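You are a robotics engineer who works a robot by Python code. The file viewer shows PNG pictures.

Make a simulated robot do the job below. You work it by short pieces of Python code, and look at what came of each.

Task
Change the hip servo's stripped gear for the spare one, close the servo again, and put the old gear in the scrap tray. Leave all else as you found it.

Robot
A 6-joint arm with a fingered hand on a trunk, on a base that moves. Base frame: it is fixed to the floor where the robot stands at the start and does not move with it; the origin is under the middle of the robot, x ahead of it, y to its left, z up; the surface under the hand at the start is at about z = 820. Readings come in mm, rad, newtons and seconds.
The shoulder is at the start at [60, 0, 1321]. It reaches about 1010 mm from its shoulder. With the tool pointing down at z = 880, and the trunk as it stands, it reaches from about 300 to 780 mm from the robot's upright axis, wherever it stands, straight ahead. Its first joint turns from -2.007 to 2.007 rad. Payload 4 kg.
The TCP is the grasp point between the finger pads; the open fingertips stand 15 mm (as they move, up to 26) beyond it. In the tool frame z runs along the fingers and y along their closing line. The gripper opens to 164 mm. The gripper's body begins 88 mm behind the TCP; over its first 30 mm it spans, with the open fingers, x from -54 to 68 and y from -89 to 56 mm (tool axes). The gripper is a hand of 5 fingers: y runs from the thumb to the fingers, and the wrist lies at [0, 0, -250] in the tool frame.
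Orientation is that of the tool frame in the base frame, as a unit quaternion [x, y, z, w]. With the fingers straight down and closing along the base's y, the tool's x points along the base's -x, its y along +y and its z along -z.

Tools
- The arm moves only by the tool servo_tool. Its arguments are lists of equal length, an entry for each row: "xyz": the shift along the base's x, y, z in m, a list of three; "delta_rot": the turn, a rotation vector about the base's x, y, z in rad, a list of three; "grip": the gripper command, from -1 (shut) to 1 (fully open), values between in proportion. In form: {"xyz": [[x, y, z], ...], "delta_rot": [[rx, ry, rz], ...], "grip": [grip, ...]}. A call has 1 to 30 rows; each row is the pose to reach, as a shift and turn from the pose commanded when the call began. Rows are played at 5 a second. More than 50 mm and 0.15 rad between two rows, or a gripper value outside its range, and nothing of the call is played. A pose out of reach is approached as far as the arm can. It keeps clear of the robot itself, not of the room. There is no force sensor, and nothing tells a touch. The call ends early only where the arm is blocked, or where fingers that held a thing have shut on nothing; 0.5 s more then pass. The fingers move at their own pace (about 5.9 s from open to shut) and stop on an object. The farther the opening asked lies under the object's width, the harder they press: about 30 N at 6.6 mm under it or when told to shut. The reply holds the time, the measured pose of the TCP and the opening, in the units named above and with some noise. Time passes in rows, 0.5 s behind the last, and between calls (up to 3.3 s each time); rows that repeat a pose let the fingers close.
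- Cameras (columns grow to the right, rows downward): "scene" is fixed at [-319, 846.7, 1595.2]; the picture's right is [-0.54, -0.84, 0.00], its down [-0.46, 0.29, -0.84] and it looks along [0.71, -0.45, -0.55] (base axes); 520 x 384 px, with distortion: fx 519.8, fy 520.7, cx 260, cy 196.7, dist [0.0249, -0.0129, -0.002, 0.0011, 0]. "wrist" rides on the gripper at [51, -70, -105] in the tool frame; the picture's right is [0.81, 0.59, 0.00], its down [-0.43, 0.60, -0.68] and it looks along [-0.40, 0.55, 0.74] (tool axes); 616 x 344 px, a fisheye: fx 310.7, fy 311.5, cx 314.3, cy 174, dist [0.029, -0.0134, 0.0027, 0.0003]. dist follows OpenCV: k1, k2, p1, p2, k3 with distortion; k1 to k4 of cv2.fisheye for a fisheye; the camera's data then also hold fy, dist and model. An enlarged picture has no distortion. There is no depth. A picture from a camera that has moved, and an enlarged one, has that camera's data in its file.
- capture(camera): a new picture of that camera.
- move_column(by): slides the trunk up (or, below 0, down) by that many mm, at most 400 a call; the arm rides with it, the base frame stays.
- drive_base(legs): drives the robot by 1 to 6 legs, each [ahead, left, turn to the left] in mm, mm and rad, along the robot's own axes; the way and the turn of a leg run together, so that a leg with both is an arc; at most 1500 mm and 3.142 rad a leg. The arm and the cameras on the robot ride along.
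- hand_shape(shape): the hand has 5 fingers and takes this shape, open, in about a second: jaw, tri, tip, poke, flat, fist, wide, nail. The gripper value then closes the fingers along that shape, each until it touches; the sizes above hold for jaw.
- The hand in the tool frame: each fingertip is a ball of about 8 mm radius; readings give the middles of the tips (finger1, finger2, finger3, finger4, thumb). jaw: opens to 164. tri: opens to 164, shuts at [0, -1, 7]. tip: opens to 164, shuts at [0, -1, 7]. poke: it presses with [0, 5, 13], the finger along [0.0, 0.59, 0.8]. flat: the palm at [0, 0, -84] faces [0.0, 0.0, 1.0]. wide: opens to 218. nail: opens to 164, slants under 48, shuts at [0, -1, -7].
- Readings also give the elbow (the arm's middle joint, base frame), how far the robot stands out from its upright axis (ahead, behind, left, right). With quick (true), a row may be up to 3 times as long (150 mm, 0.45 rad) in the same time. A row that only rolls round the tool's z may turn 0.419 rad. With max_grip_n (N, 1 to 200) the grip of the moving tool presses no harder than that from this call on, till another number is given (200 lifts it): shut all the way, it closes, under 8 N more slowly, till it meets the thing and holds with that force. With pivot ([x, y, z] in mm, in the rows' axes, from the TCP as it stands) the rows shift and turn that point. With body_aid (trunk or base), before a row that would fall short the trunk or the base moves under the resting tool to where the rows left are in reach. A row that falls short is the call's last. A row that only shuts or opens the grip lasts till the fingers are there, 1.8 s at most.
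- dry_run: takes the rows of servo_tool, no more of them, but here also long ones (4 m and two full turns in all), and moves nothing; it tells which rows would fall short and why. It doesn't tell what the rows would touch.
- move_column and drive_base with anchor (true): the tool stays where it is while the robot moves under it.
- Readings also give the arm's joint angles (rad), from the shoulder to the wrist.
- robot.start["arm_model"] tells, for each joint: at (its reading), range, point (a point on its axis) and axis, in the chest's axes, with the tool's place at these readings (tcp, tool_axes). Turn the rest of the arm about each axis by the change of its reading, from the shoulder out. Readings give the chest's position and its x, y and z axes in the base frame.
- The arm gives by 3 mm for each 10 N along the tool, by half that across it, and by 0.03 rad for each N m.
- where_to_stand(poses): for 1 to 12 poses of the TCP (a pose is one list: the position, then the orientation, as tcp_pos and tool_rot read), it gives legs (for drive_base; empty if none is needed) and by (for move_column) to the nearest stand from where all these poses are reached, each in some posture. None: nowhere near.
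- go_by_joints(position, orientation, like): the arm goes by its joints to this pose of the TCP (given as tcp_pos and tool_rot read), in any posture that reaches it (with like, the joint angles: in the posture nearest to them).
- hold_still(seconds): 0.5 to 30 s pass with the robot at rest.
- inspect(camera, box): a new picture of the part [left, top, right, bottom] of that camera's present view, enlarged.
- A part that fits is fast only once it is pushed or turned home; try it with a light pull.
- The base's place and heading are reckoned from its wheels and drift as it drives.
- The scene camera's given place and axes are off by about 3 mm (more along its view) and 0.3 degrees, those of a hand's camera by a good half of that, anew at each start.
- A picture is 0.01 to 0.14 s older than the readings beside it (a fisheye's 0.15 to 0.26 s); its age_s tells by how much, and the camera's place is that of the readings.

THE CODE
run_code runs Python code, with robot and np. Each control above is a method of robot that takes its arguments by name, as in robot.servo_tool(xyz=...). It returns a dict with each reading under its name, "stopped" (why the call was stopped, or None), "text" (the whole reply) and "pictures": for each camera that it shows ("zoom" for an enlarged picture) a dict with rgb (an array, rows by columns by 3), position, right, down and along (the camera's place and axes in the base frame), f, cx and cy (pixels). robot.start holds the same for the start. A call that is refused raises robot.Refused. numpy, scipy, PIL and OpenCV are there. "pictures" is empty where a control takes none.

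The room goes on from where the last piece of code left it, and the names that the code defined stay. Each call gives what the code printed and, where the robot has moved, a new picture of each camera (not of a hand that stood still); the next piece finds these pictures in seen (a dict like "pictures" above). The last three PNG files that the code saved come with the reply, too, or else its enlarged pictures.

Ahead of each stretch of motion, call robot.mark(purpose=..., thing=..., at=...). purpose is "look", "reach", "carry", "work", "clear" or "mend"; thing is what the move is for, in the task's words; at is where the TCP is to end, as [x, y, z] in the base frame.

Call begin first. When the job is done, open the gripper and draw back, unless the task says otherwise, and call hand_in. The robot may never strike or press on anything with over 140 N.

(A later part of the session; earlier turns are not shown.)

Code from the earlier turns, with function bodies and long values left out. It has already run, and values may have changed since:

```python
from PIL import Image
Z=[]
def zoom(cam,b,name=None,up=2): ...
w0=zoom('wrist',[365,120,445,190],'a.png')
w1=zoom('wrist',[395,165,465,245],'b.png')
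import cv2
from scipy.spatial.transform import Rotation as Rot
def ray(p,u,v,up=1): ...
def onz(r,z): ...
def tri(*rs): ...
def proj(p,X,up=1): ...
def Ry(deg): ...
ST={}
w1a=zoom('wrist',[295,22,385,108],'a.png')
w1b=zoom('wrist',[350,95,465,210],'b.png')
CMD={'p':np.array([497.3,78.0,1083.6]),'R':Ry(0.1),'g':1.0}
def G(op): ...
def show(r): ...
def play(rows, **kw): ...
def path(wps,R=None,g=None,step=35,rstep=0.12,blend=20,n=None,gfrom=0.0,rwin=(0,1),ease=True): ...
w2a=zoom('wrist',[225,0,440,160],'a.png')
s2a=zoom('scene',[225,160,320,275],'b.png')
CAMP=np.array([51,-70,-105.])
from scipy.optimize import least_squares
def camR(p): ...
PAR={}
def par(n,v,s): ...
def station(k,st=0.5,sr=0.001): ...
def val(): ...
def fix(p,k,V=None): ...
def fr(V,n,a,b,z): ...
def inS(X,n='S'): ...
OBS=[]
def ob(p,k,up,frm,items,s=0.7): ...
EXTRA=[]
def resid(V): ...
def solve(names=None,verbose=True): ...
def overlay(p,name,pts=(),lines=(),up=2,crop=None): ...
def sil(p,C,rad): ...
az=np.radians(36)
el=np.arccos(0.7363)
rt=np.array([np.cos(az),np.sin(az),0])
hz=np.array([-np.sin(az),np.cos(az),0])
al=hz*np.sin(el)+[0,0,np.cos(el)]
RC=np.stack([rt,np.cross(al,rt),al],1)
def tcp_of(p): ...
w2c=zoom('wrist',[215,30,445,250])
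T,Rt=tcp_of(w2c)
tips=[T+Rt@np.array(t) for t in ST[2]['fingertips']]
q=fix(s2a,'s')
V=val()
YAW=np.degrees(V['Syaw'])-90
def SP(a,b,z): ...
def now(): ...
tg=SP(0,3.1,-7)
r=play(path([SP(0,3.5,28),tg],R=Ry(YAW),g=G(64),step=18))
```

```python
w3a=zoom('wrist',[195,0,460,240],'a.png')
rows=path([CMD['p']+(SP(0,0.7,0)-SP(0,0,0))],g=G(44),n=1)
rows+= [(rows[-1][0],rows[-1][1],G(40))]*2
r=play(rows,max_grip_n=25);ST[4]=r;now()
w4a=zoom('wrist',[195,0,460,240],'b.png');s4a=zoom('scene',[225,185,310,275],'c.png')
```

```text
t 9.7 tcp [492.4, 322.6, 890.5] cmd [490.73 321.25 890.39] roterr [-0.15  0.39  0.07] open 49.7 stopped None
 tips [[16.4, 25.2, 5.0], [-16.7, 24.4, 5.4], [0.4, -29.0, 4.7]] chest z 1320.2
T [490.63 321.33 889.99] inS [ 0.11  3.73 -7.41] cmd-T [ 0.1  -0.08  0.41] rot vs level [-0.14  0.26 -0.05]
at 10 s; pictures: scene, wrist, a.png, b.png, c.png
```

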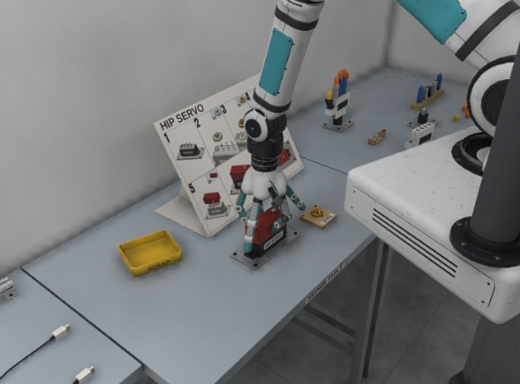

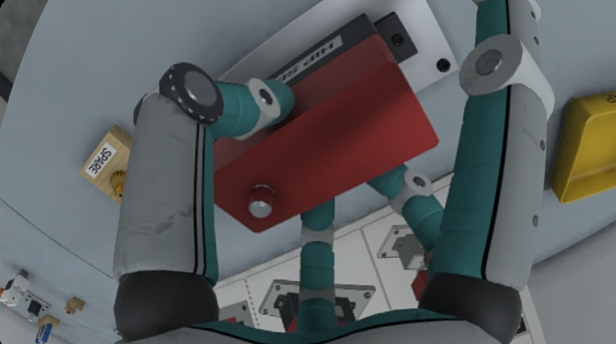

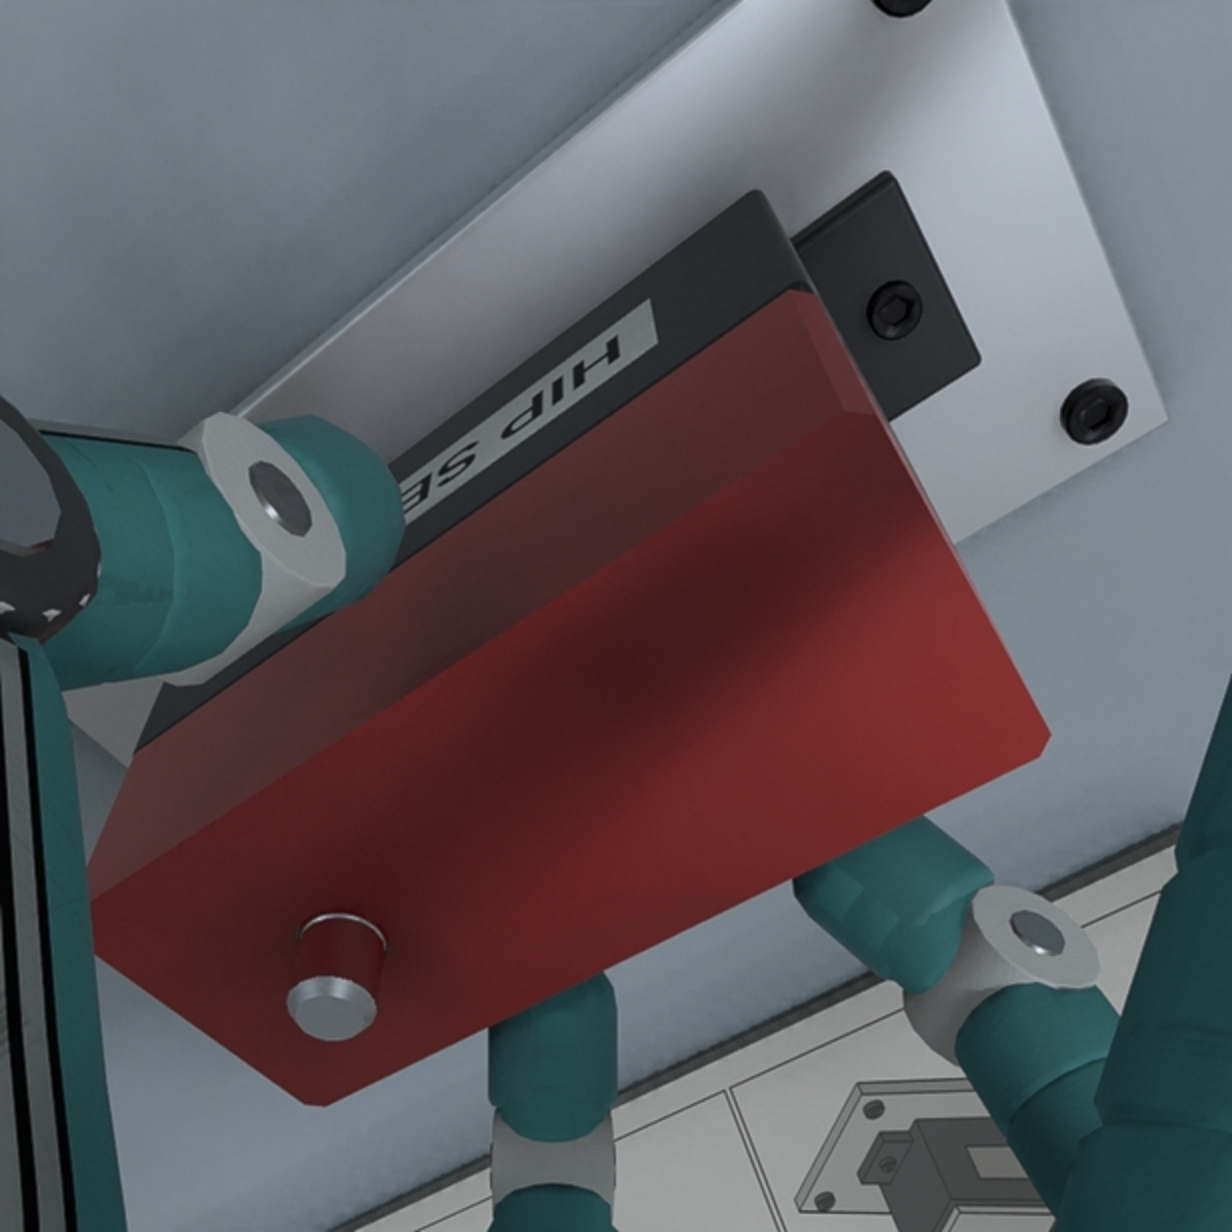

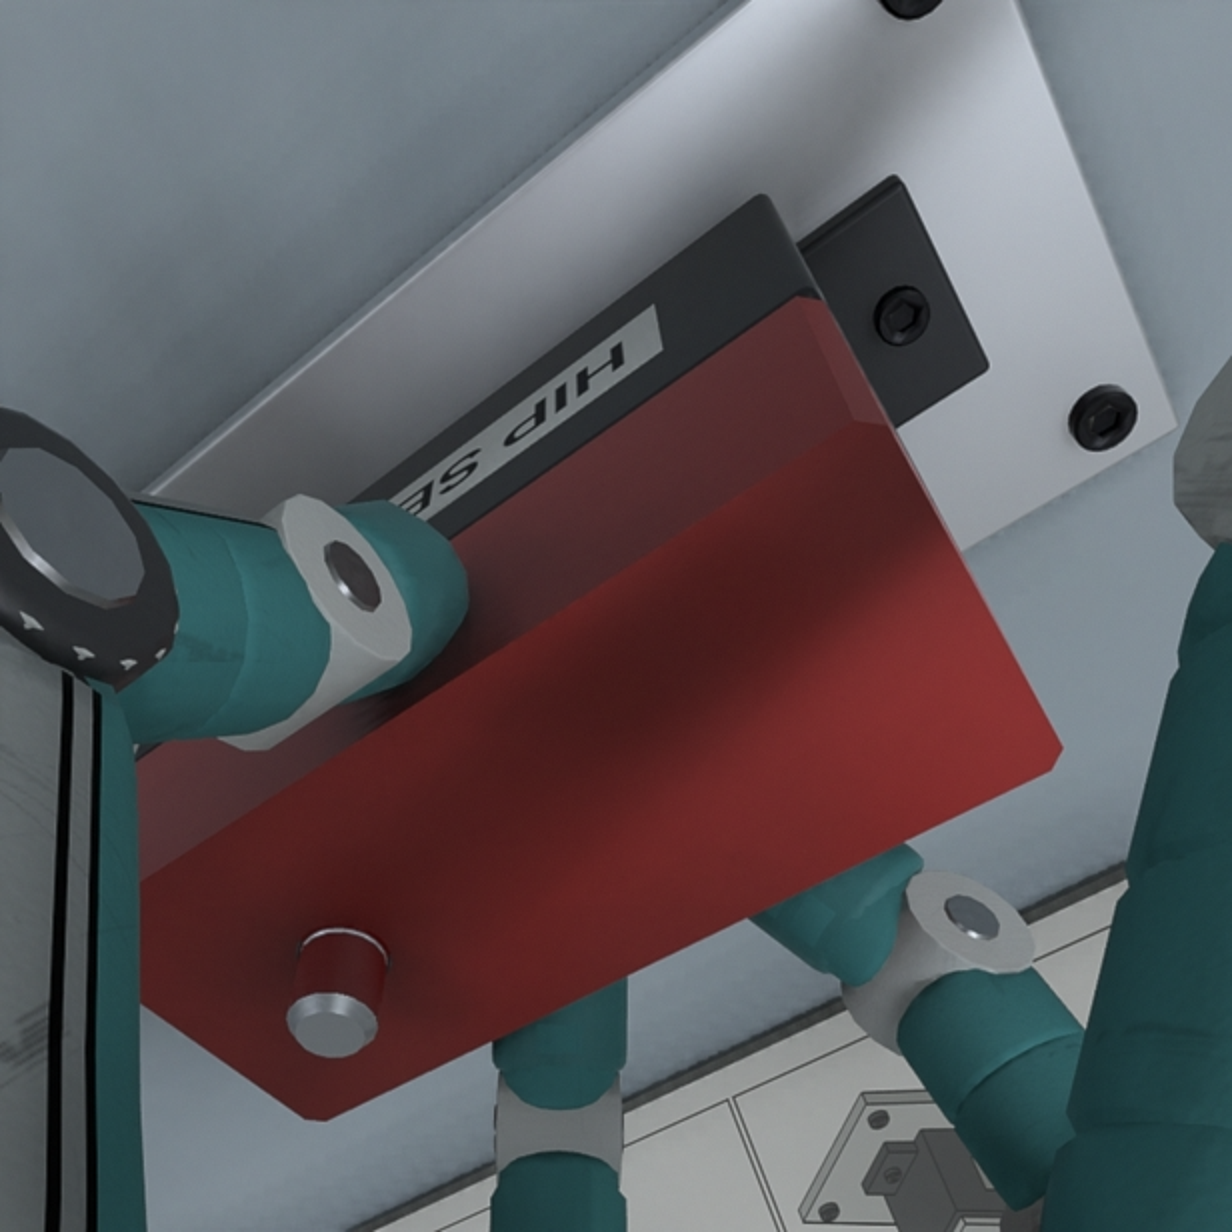

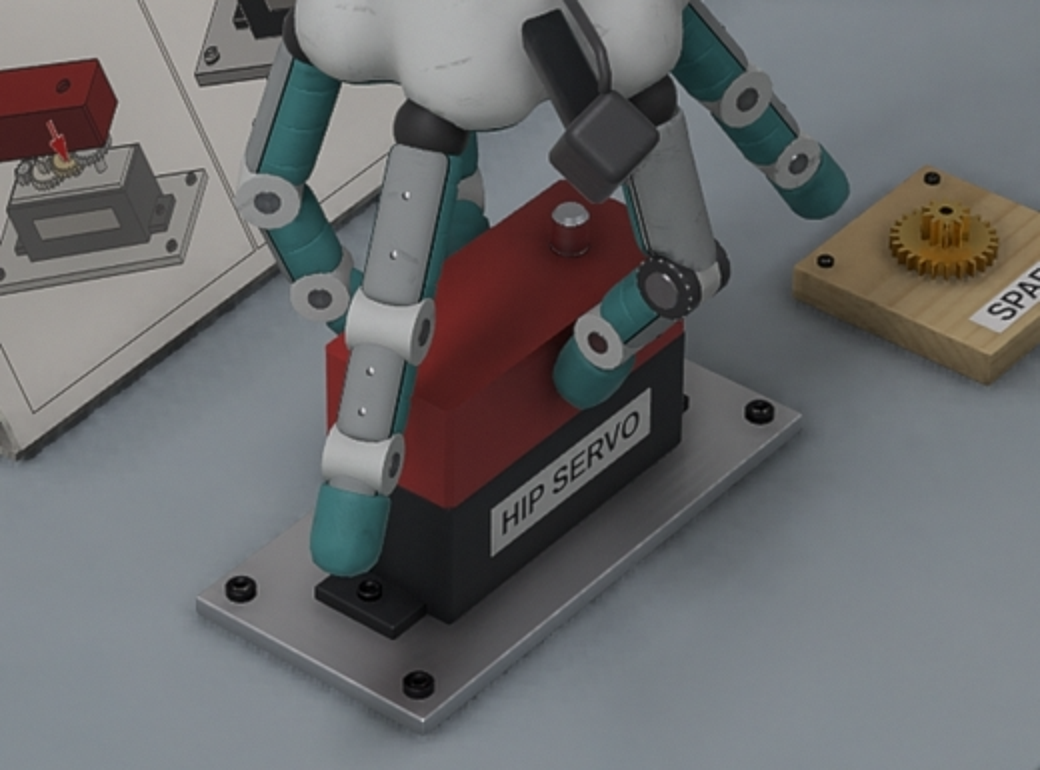

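```python
print(r['fingertips'])
COVER_GRASP=dict(CMD)
p0=CMD['p'].copy()
robot.mark(purpose='work',thing='hip servo cover',at=(p0+[0,0,58]).tolist())
r=play([(p0+[0,0,z],CMD['R'],CMD['g']) for z in (1.5,4,7,11,16,23,32,42,52,58)]);ST[5]=r;now()
w5a=zoom('wrist',[195,0,460,240],'b.png');s5a=zoom('scene',[225,175,310,275],'c.png')
```

```text
[[100.4, -32.8, 0.4], [16.4, 25.2, 5.0], [-16.7, 24.4, 5.4], [-99.8, -32.7, 0.1], [0.4, -29.0, 4.7]]
t 12.0 tcp [491.5, 322.6, 949.8] cmd [490.73 321.25 948.39] roterr [-0.19  0.13  0.  ] open 50.0 stopped None
 tips [[16.4, 25.2, 5.0], [-16.6, 24.6, 4.4], [0.4, -29.0, 4.7]] chest z 1320.3
T [489.98 322.05 949.64] inS [ 1.    3.35 52.24] cmd-T [ 0.75 -0.8  -1.24] rot vs level [-0.16  0.03 -0.  ]
at 12 s; pictures: scene, wrist, b.png, c.png
```

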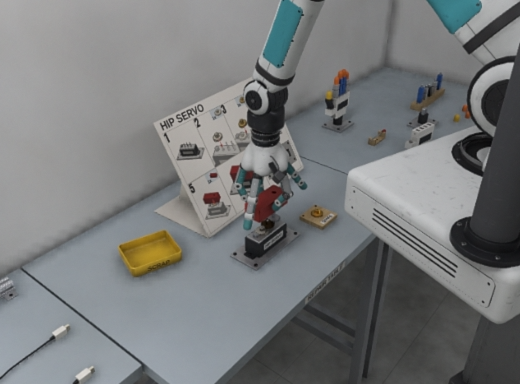

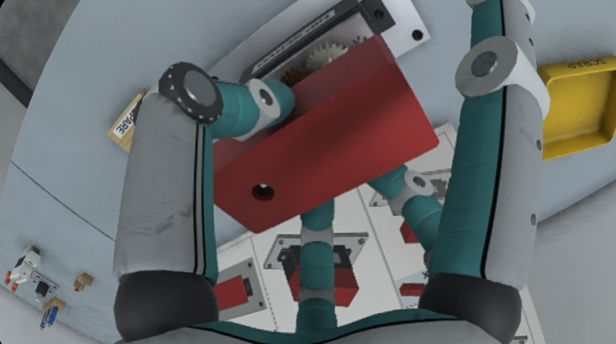

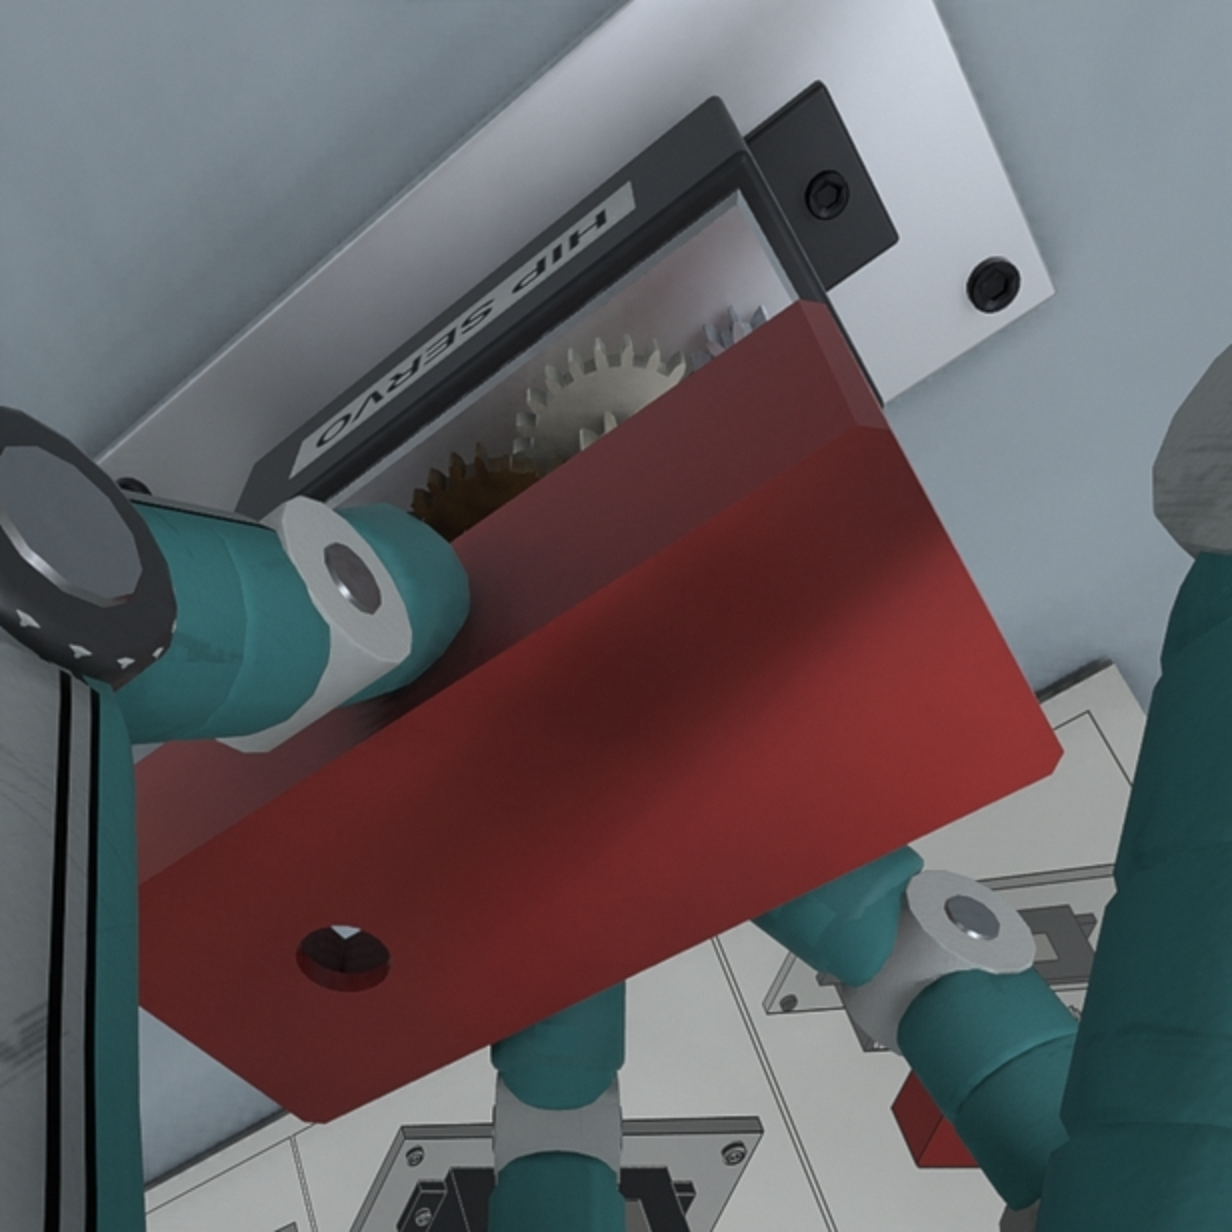

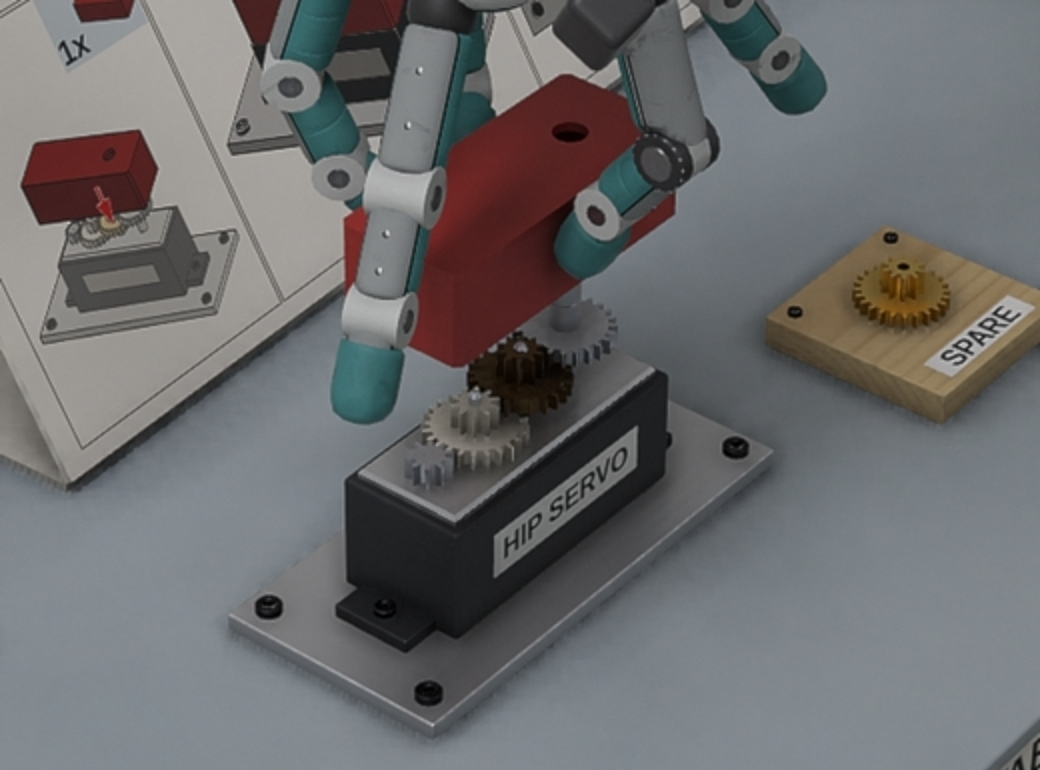

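```python
cp=SP(190,13,0);cp[2]=843.6
robot.mark(purpose='carry',thing='hip servo cover',at=cp.tolist())
mid=SP(115,9,54)
rows=path([mid,cp+[0,0,70],cp+[0,0,6]],step=30,blend=35)
rows+=[(cp+[0,0,2],CMD['R'],CMD['g']),(cp,CMD['R'],CMD['g'])]
r=play(rows);ST[6]=r;now()
w6a=zoom('wrist',[195,0,460,240],'b.png');s6a=zoom('scene',[130,230,240,330],'a.png');s6b=zoom('scene',[245,205,290,245],'c.png')
```

```text
t 15.1 tcp [439.5, 505.9, 844.1] cmd [438.71 504.22 843.6 ] roterr [ 0.12 -0.23 -0.09] open 49.4 stopped None
 tips [[17.0, 24.9, 4.6], [-16.6, 24.6, 4.4], [0.4, -29.0, 4.7]] chest z 1320.8
T [438.49 504.33 843.65] inS [190.18  12.83 -53.74] cmd-T [ 0.22 -0.11 -0.05] rot vs level [ 0.07 -0.06 -0.1 ]
at 15 s; pictures: scene, wrist, b.png, a.png, c.png
```

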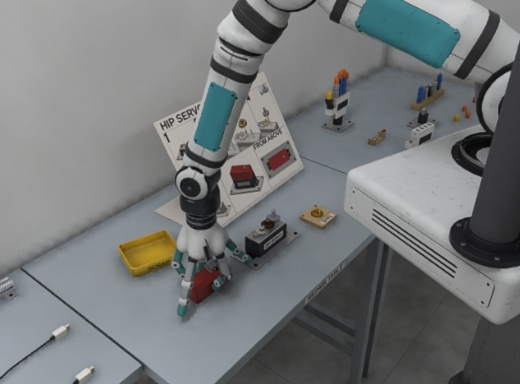

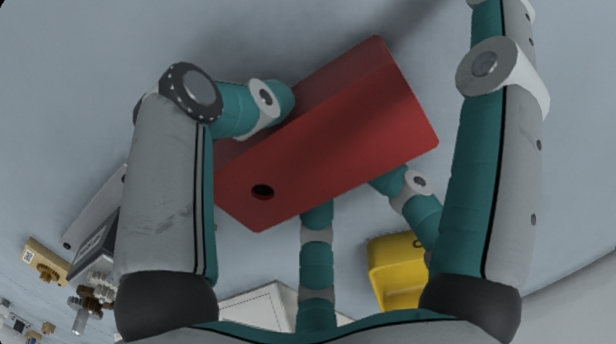

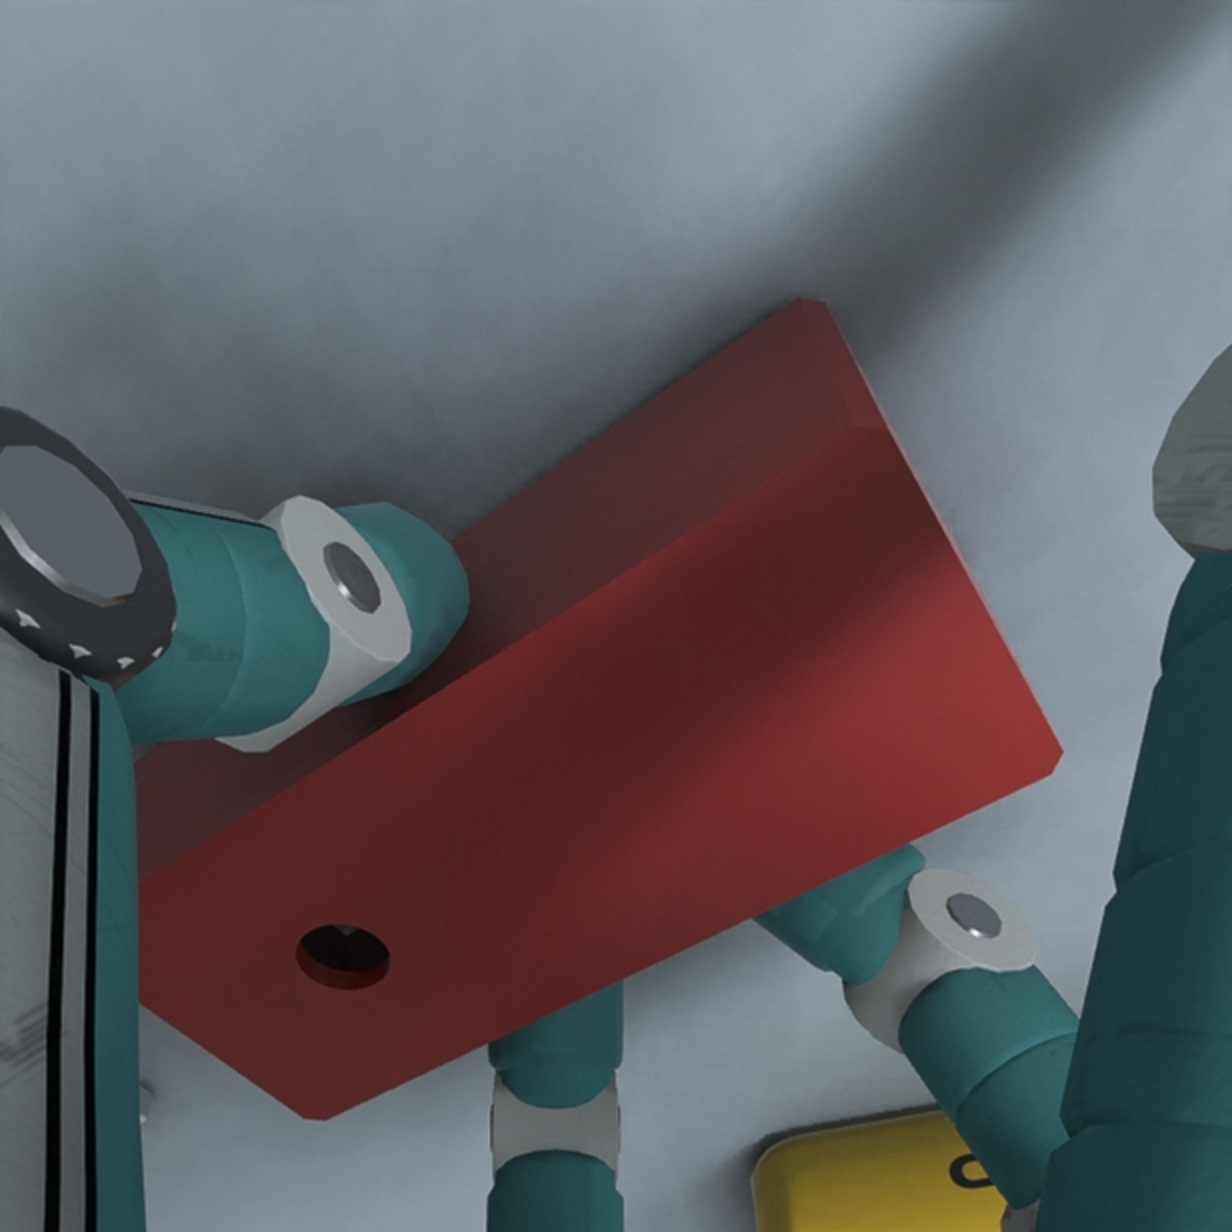

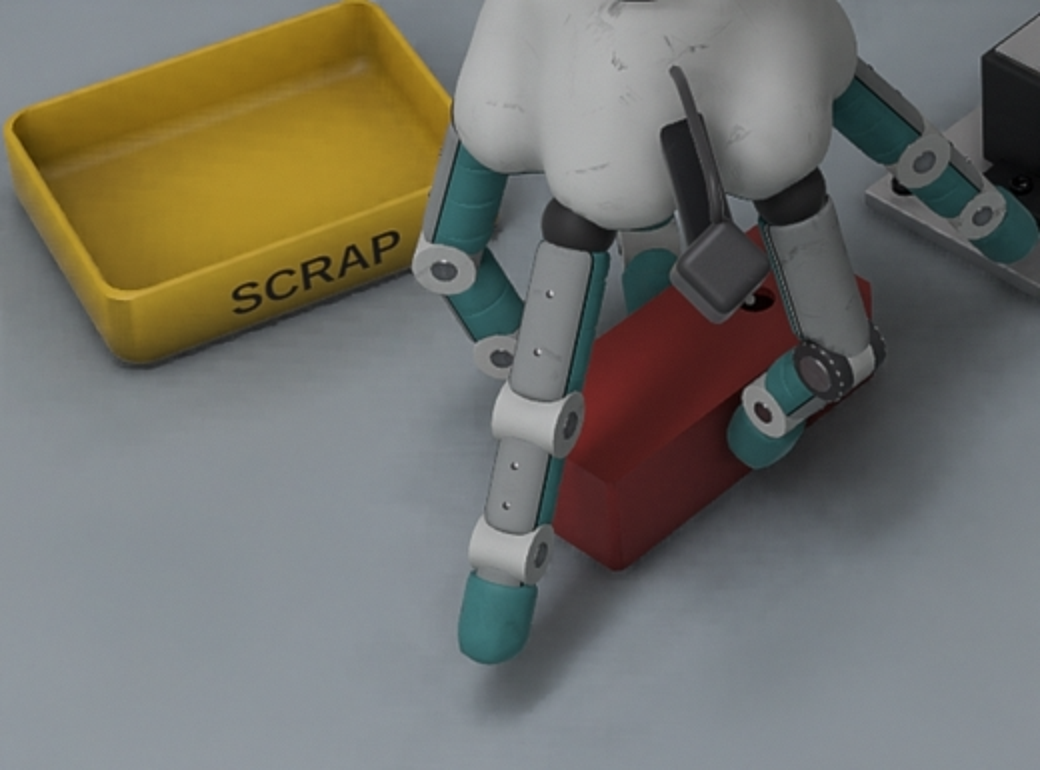

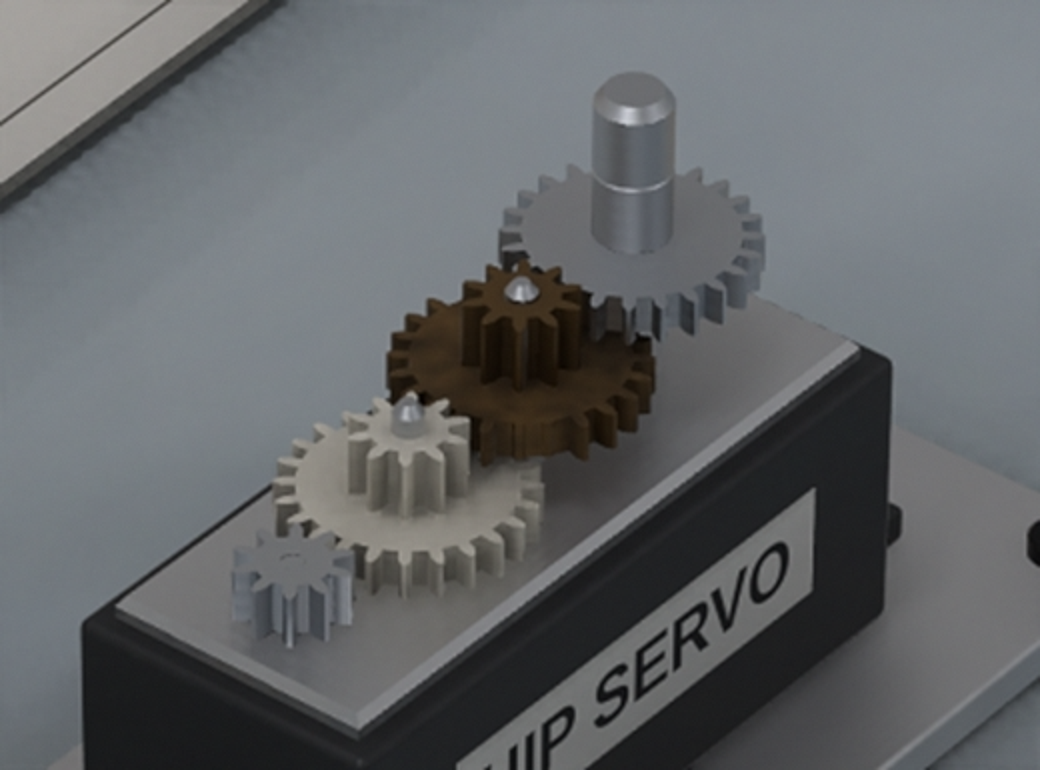

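```python
w6b=zoom('wrist',[55,255,125,340],'b.png');w6c=zoom('wrist',[15,225,80,300],'a.png')
q=fix(s6b,'s')
def onb(r,b=0):
    o,d=r;o2=inS(o);d2=inS(o+d)-o2;return o2+d2*(b-o2[1])/d2[1]
for n,uv in dict(shaft=(634,89),groove=(633,166),owheel=(632,228),bpin_tip=(521,279),bpinion=(521,292),bwheel=(520,360),wpin_tip=(408,396),wpinion=(408,426),wwheel=(408,483),motor=(293,560)).items(): print(n,onb(ray(q,*uv,2)))
```

```text
shaft [-26.19   0.    11.6 ]
groove [-26.28   0.     0.33]
owheel [-26.31   0.    -8.81]
bpin_tip [-4.66  0.   -4.35]
bpinion [-4.69  0.   -6.27]
bwheel [ -4.64   0.   -16.24]
wpin_tip [16.73  0.   -9.41]
wpinion [ 16.71   0.   -13.81]
wwheel [ 16.67   0.   -22.22]
motor [ 38.13   0.   -21.02]
at 15 s; pictures: b.png, a.png
```

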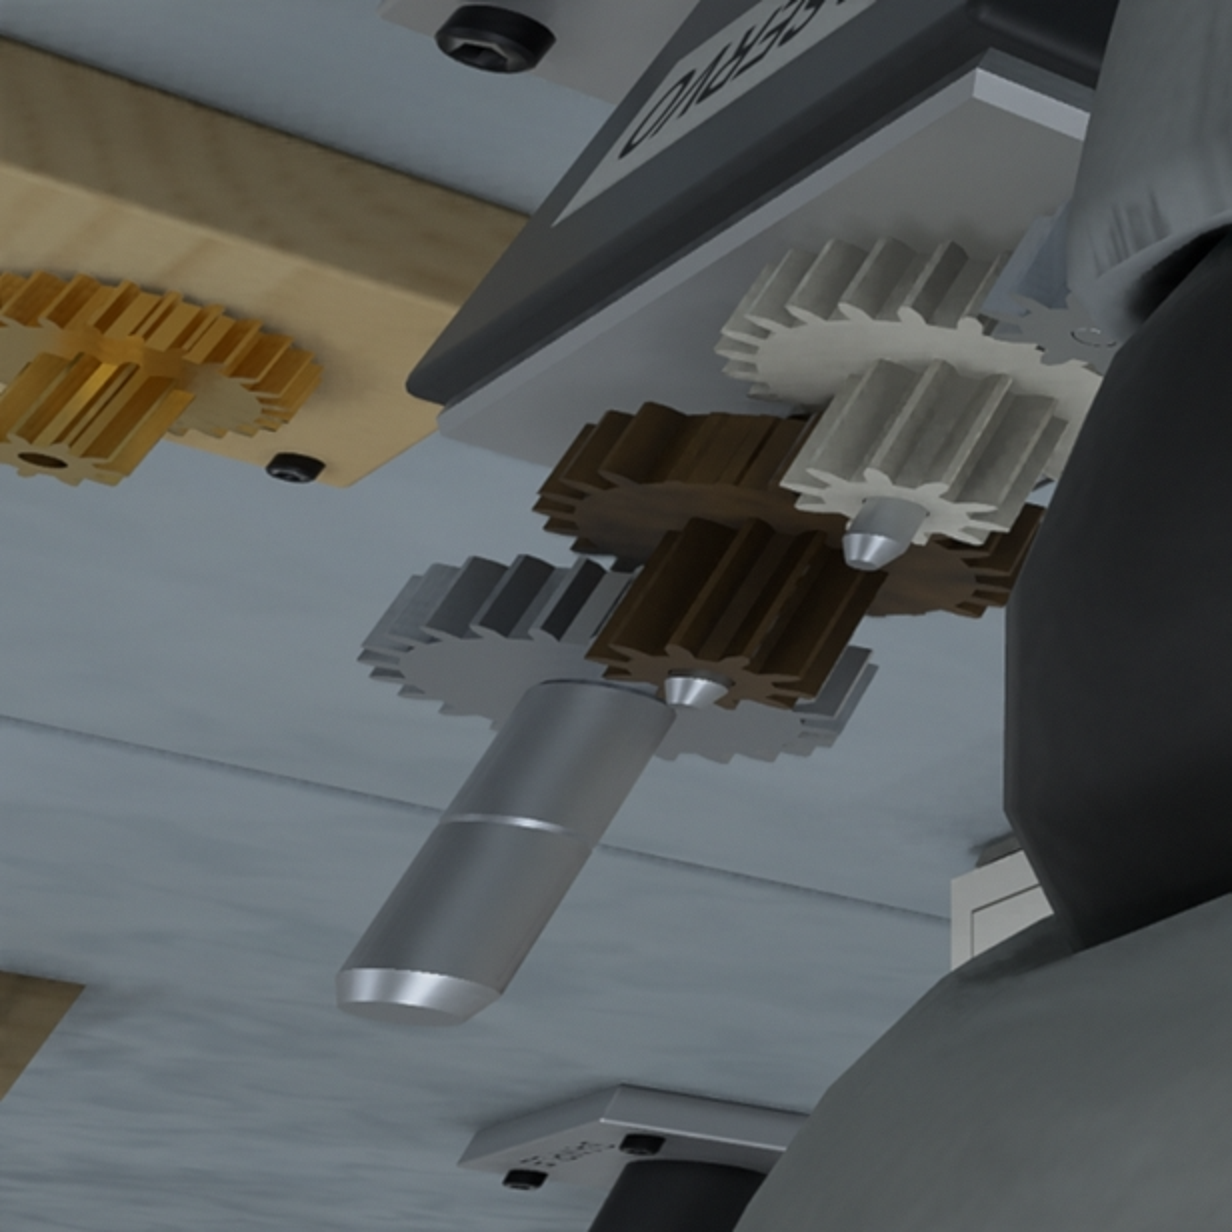

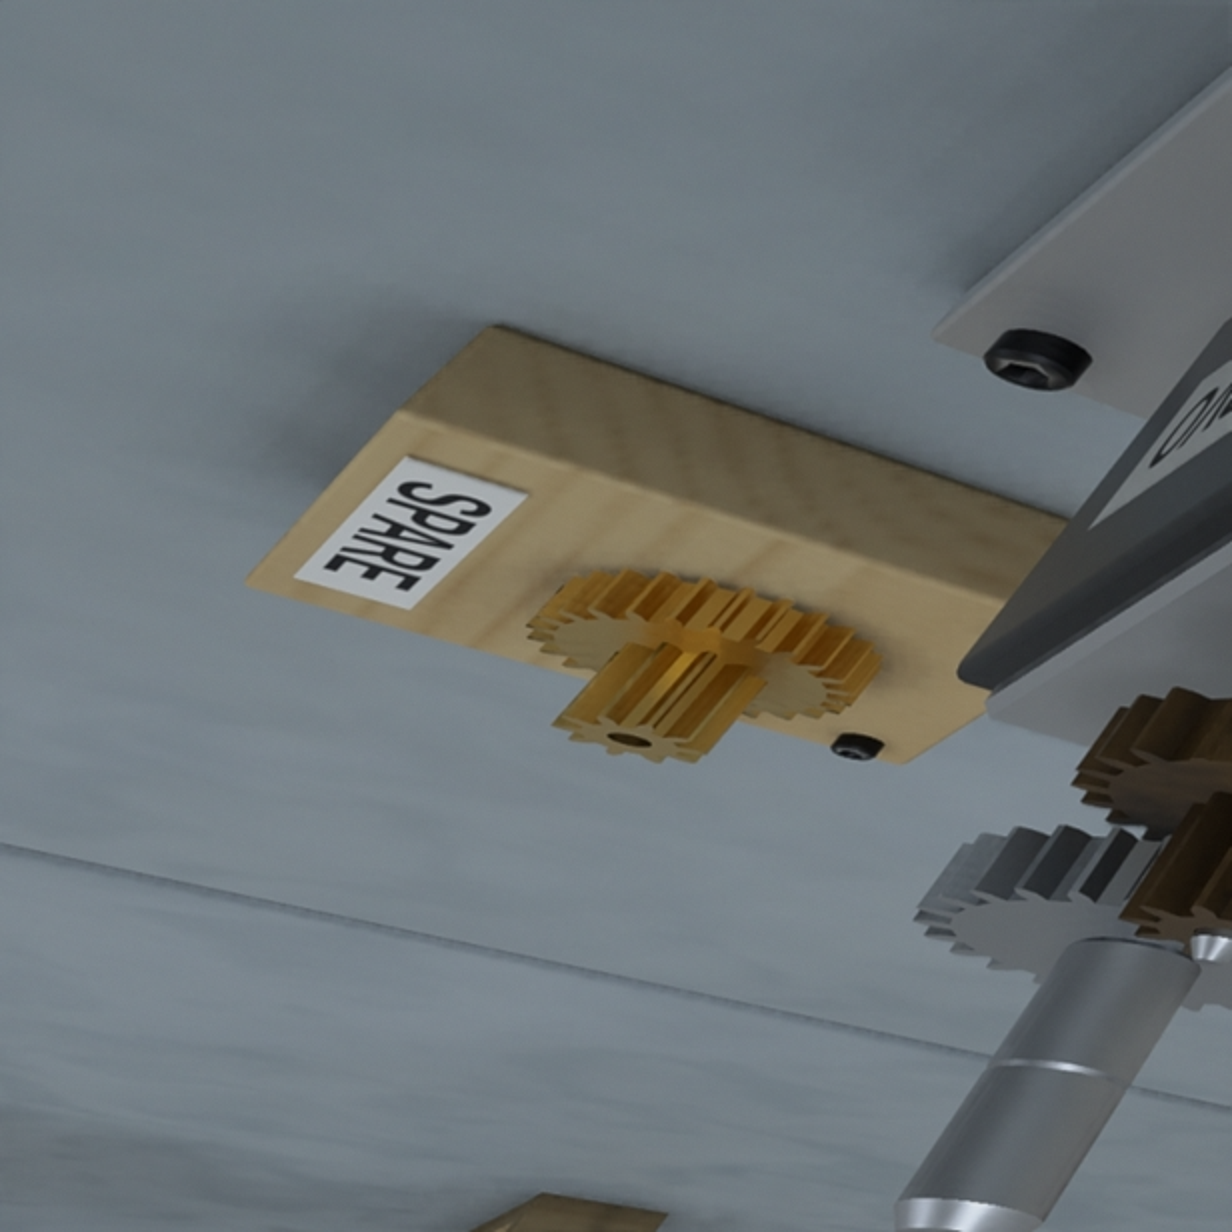

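```python
COVER_PARK=dict(CMD)
robot.mark(purpose='clear',thing='hip servo cover',at=(CMD['p']+[0,0,40]).tolist())
rows=[(CMD['p'],CMD['R'],G(62))]+[(CMD['p']+[0,0,z],CMD['R'],G(62)) for z in (6,20,40)]
r=play(rows)
tg=SP(-26.3,0,10.5)
robot.mark(purpose='reach',thing='output gear',at=tg.tolist())
r=play(path([SP(175,10,40),SP(-26.3,0,55),tg],g=G(26),step=28,blend=22));ST[7]=r;now()
w7a=zoom('wrist',[205,0,470,240],'a.png');w7b=zoom('wrist',[265,95,375,205],'b.png');s7a=zoom('scene',[245,195,295,245],'c.png')
```

```text
t 17.2 tcp [438.5, 505.2, 885.2] cmd [438.71 504.22 883.6 ] roterr [ 0.12 -0.23 -0.09] open 61.3 stopped None
 tips [[22.3, 31.1, 7.3], [-22.7, 31.3, 7.2], [0.8, -38.7, 6.3]] chest z 1320.7
t 20.5 tcp [496.5, 296.7, 907.4] cmd [495.54 295.11 907.89] roterr [ 0.12 -0.23 -0.09] open 25.3 stopped None
 tips [[12.9, 16.8, 6.8], [-11.4, 17.2, 7.7], [0.1, -20.5, 6.9]] chest z 1321.5
T [496.18 295.48 906.8 ] inS [-26.16   0.72   9.4 ] cmd-T [-0.64 -0.36  1.1 ] rot vs level [ 0.1  -0.24  0.03]
at 21 s; pictures: scene, wrist, a.png, b.png, c.png
```

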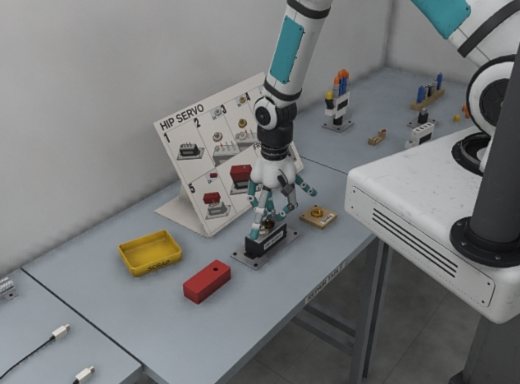

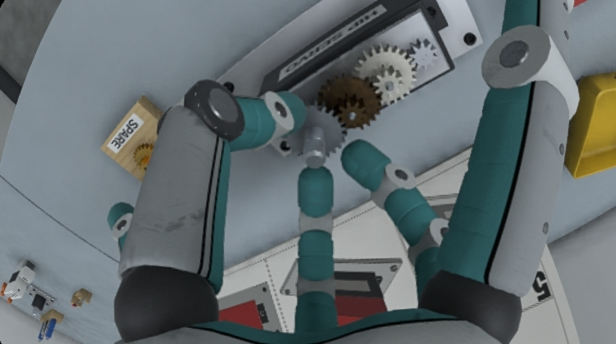

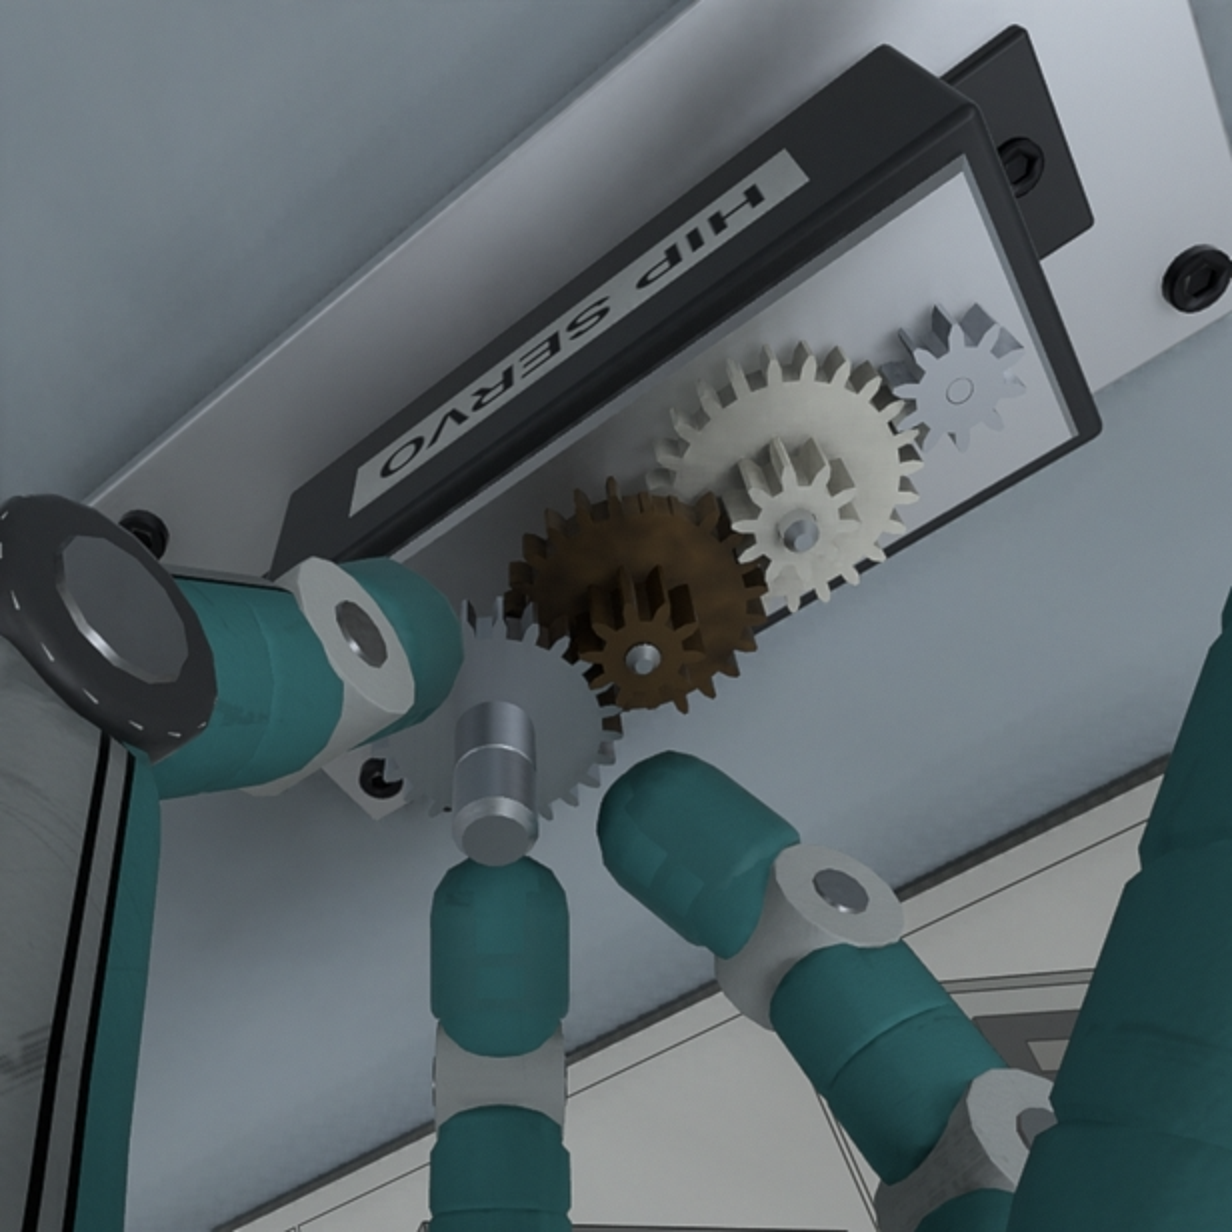

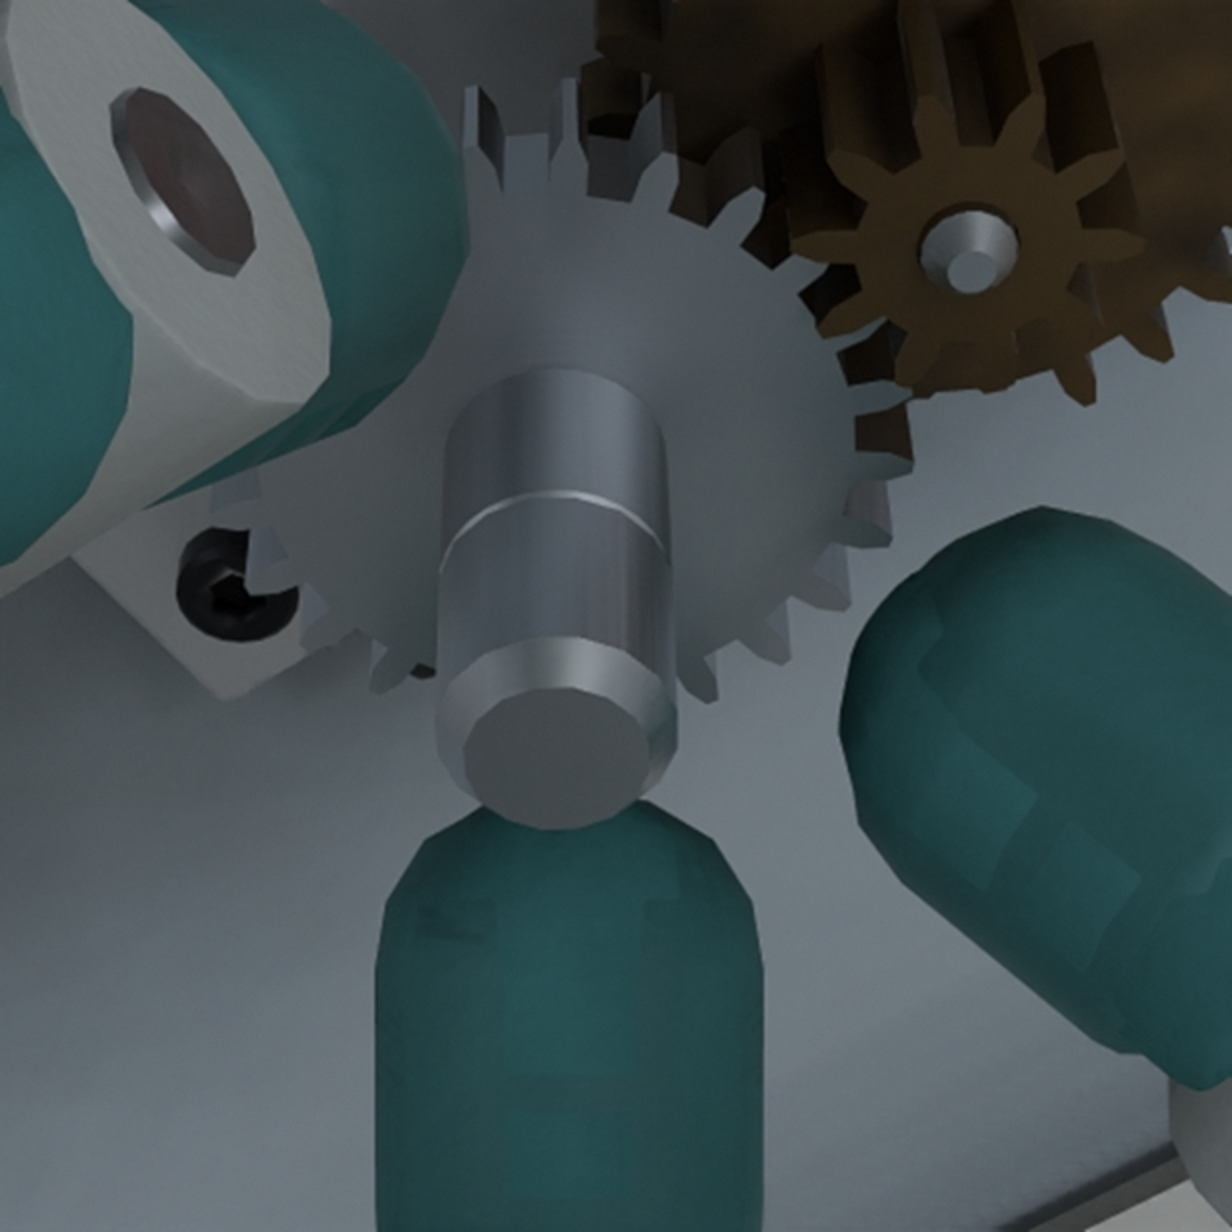

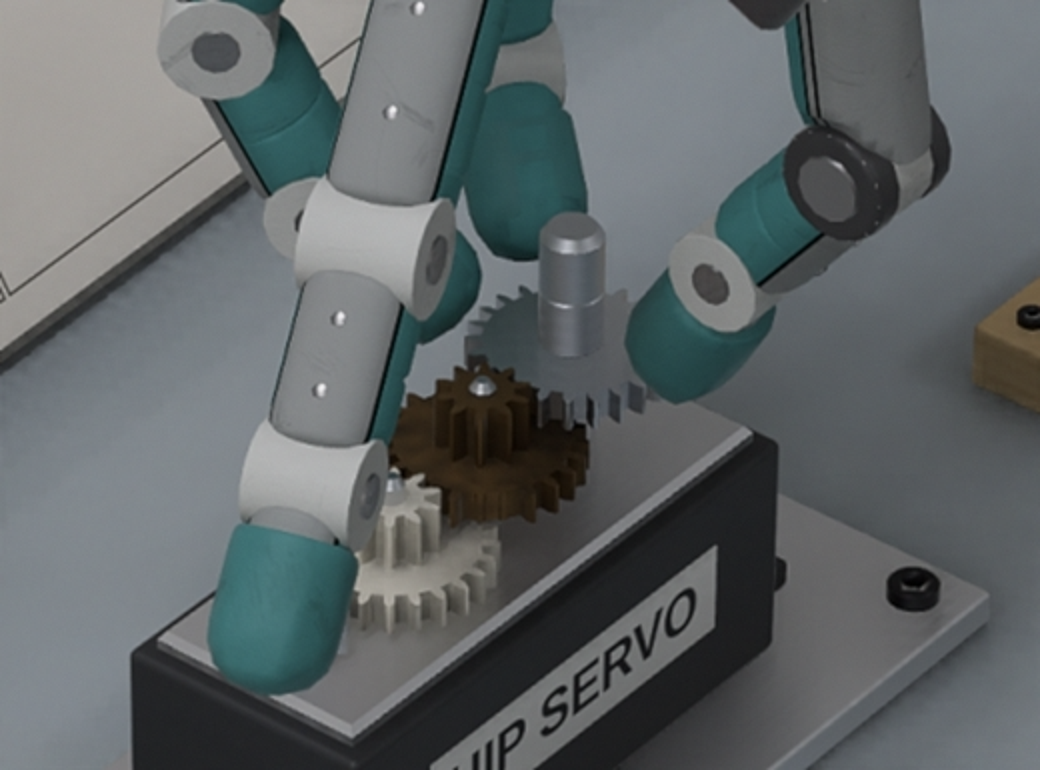

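```python
w7c=zoom('wrist',[340,5,460,130],'a.png');w7d=zoom('wrist',[95,90,170,185],'b.png');s7b=zoom('scene',[178,252,238,310],'c.png')
```

```text
at 21 s; pictures: a.png, b.png, c.png
```

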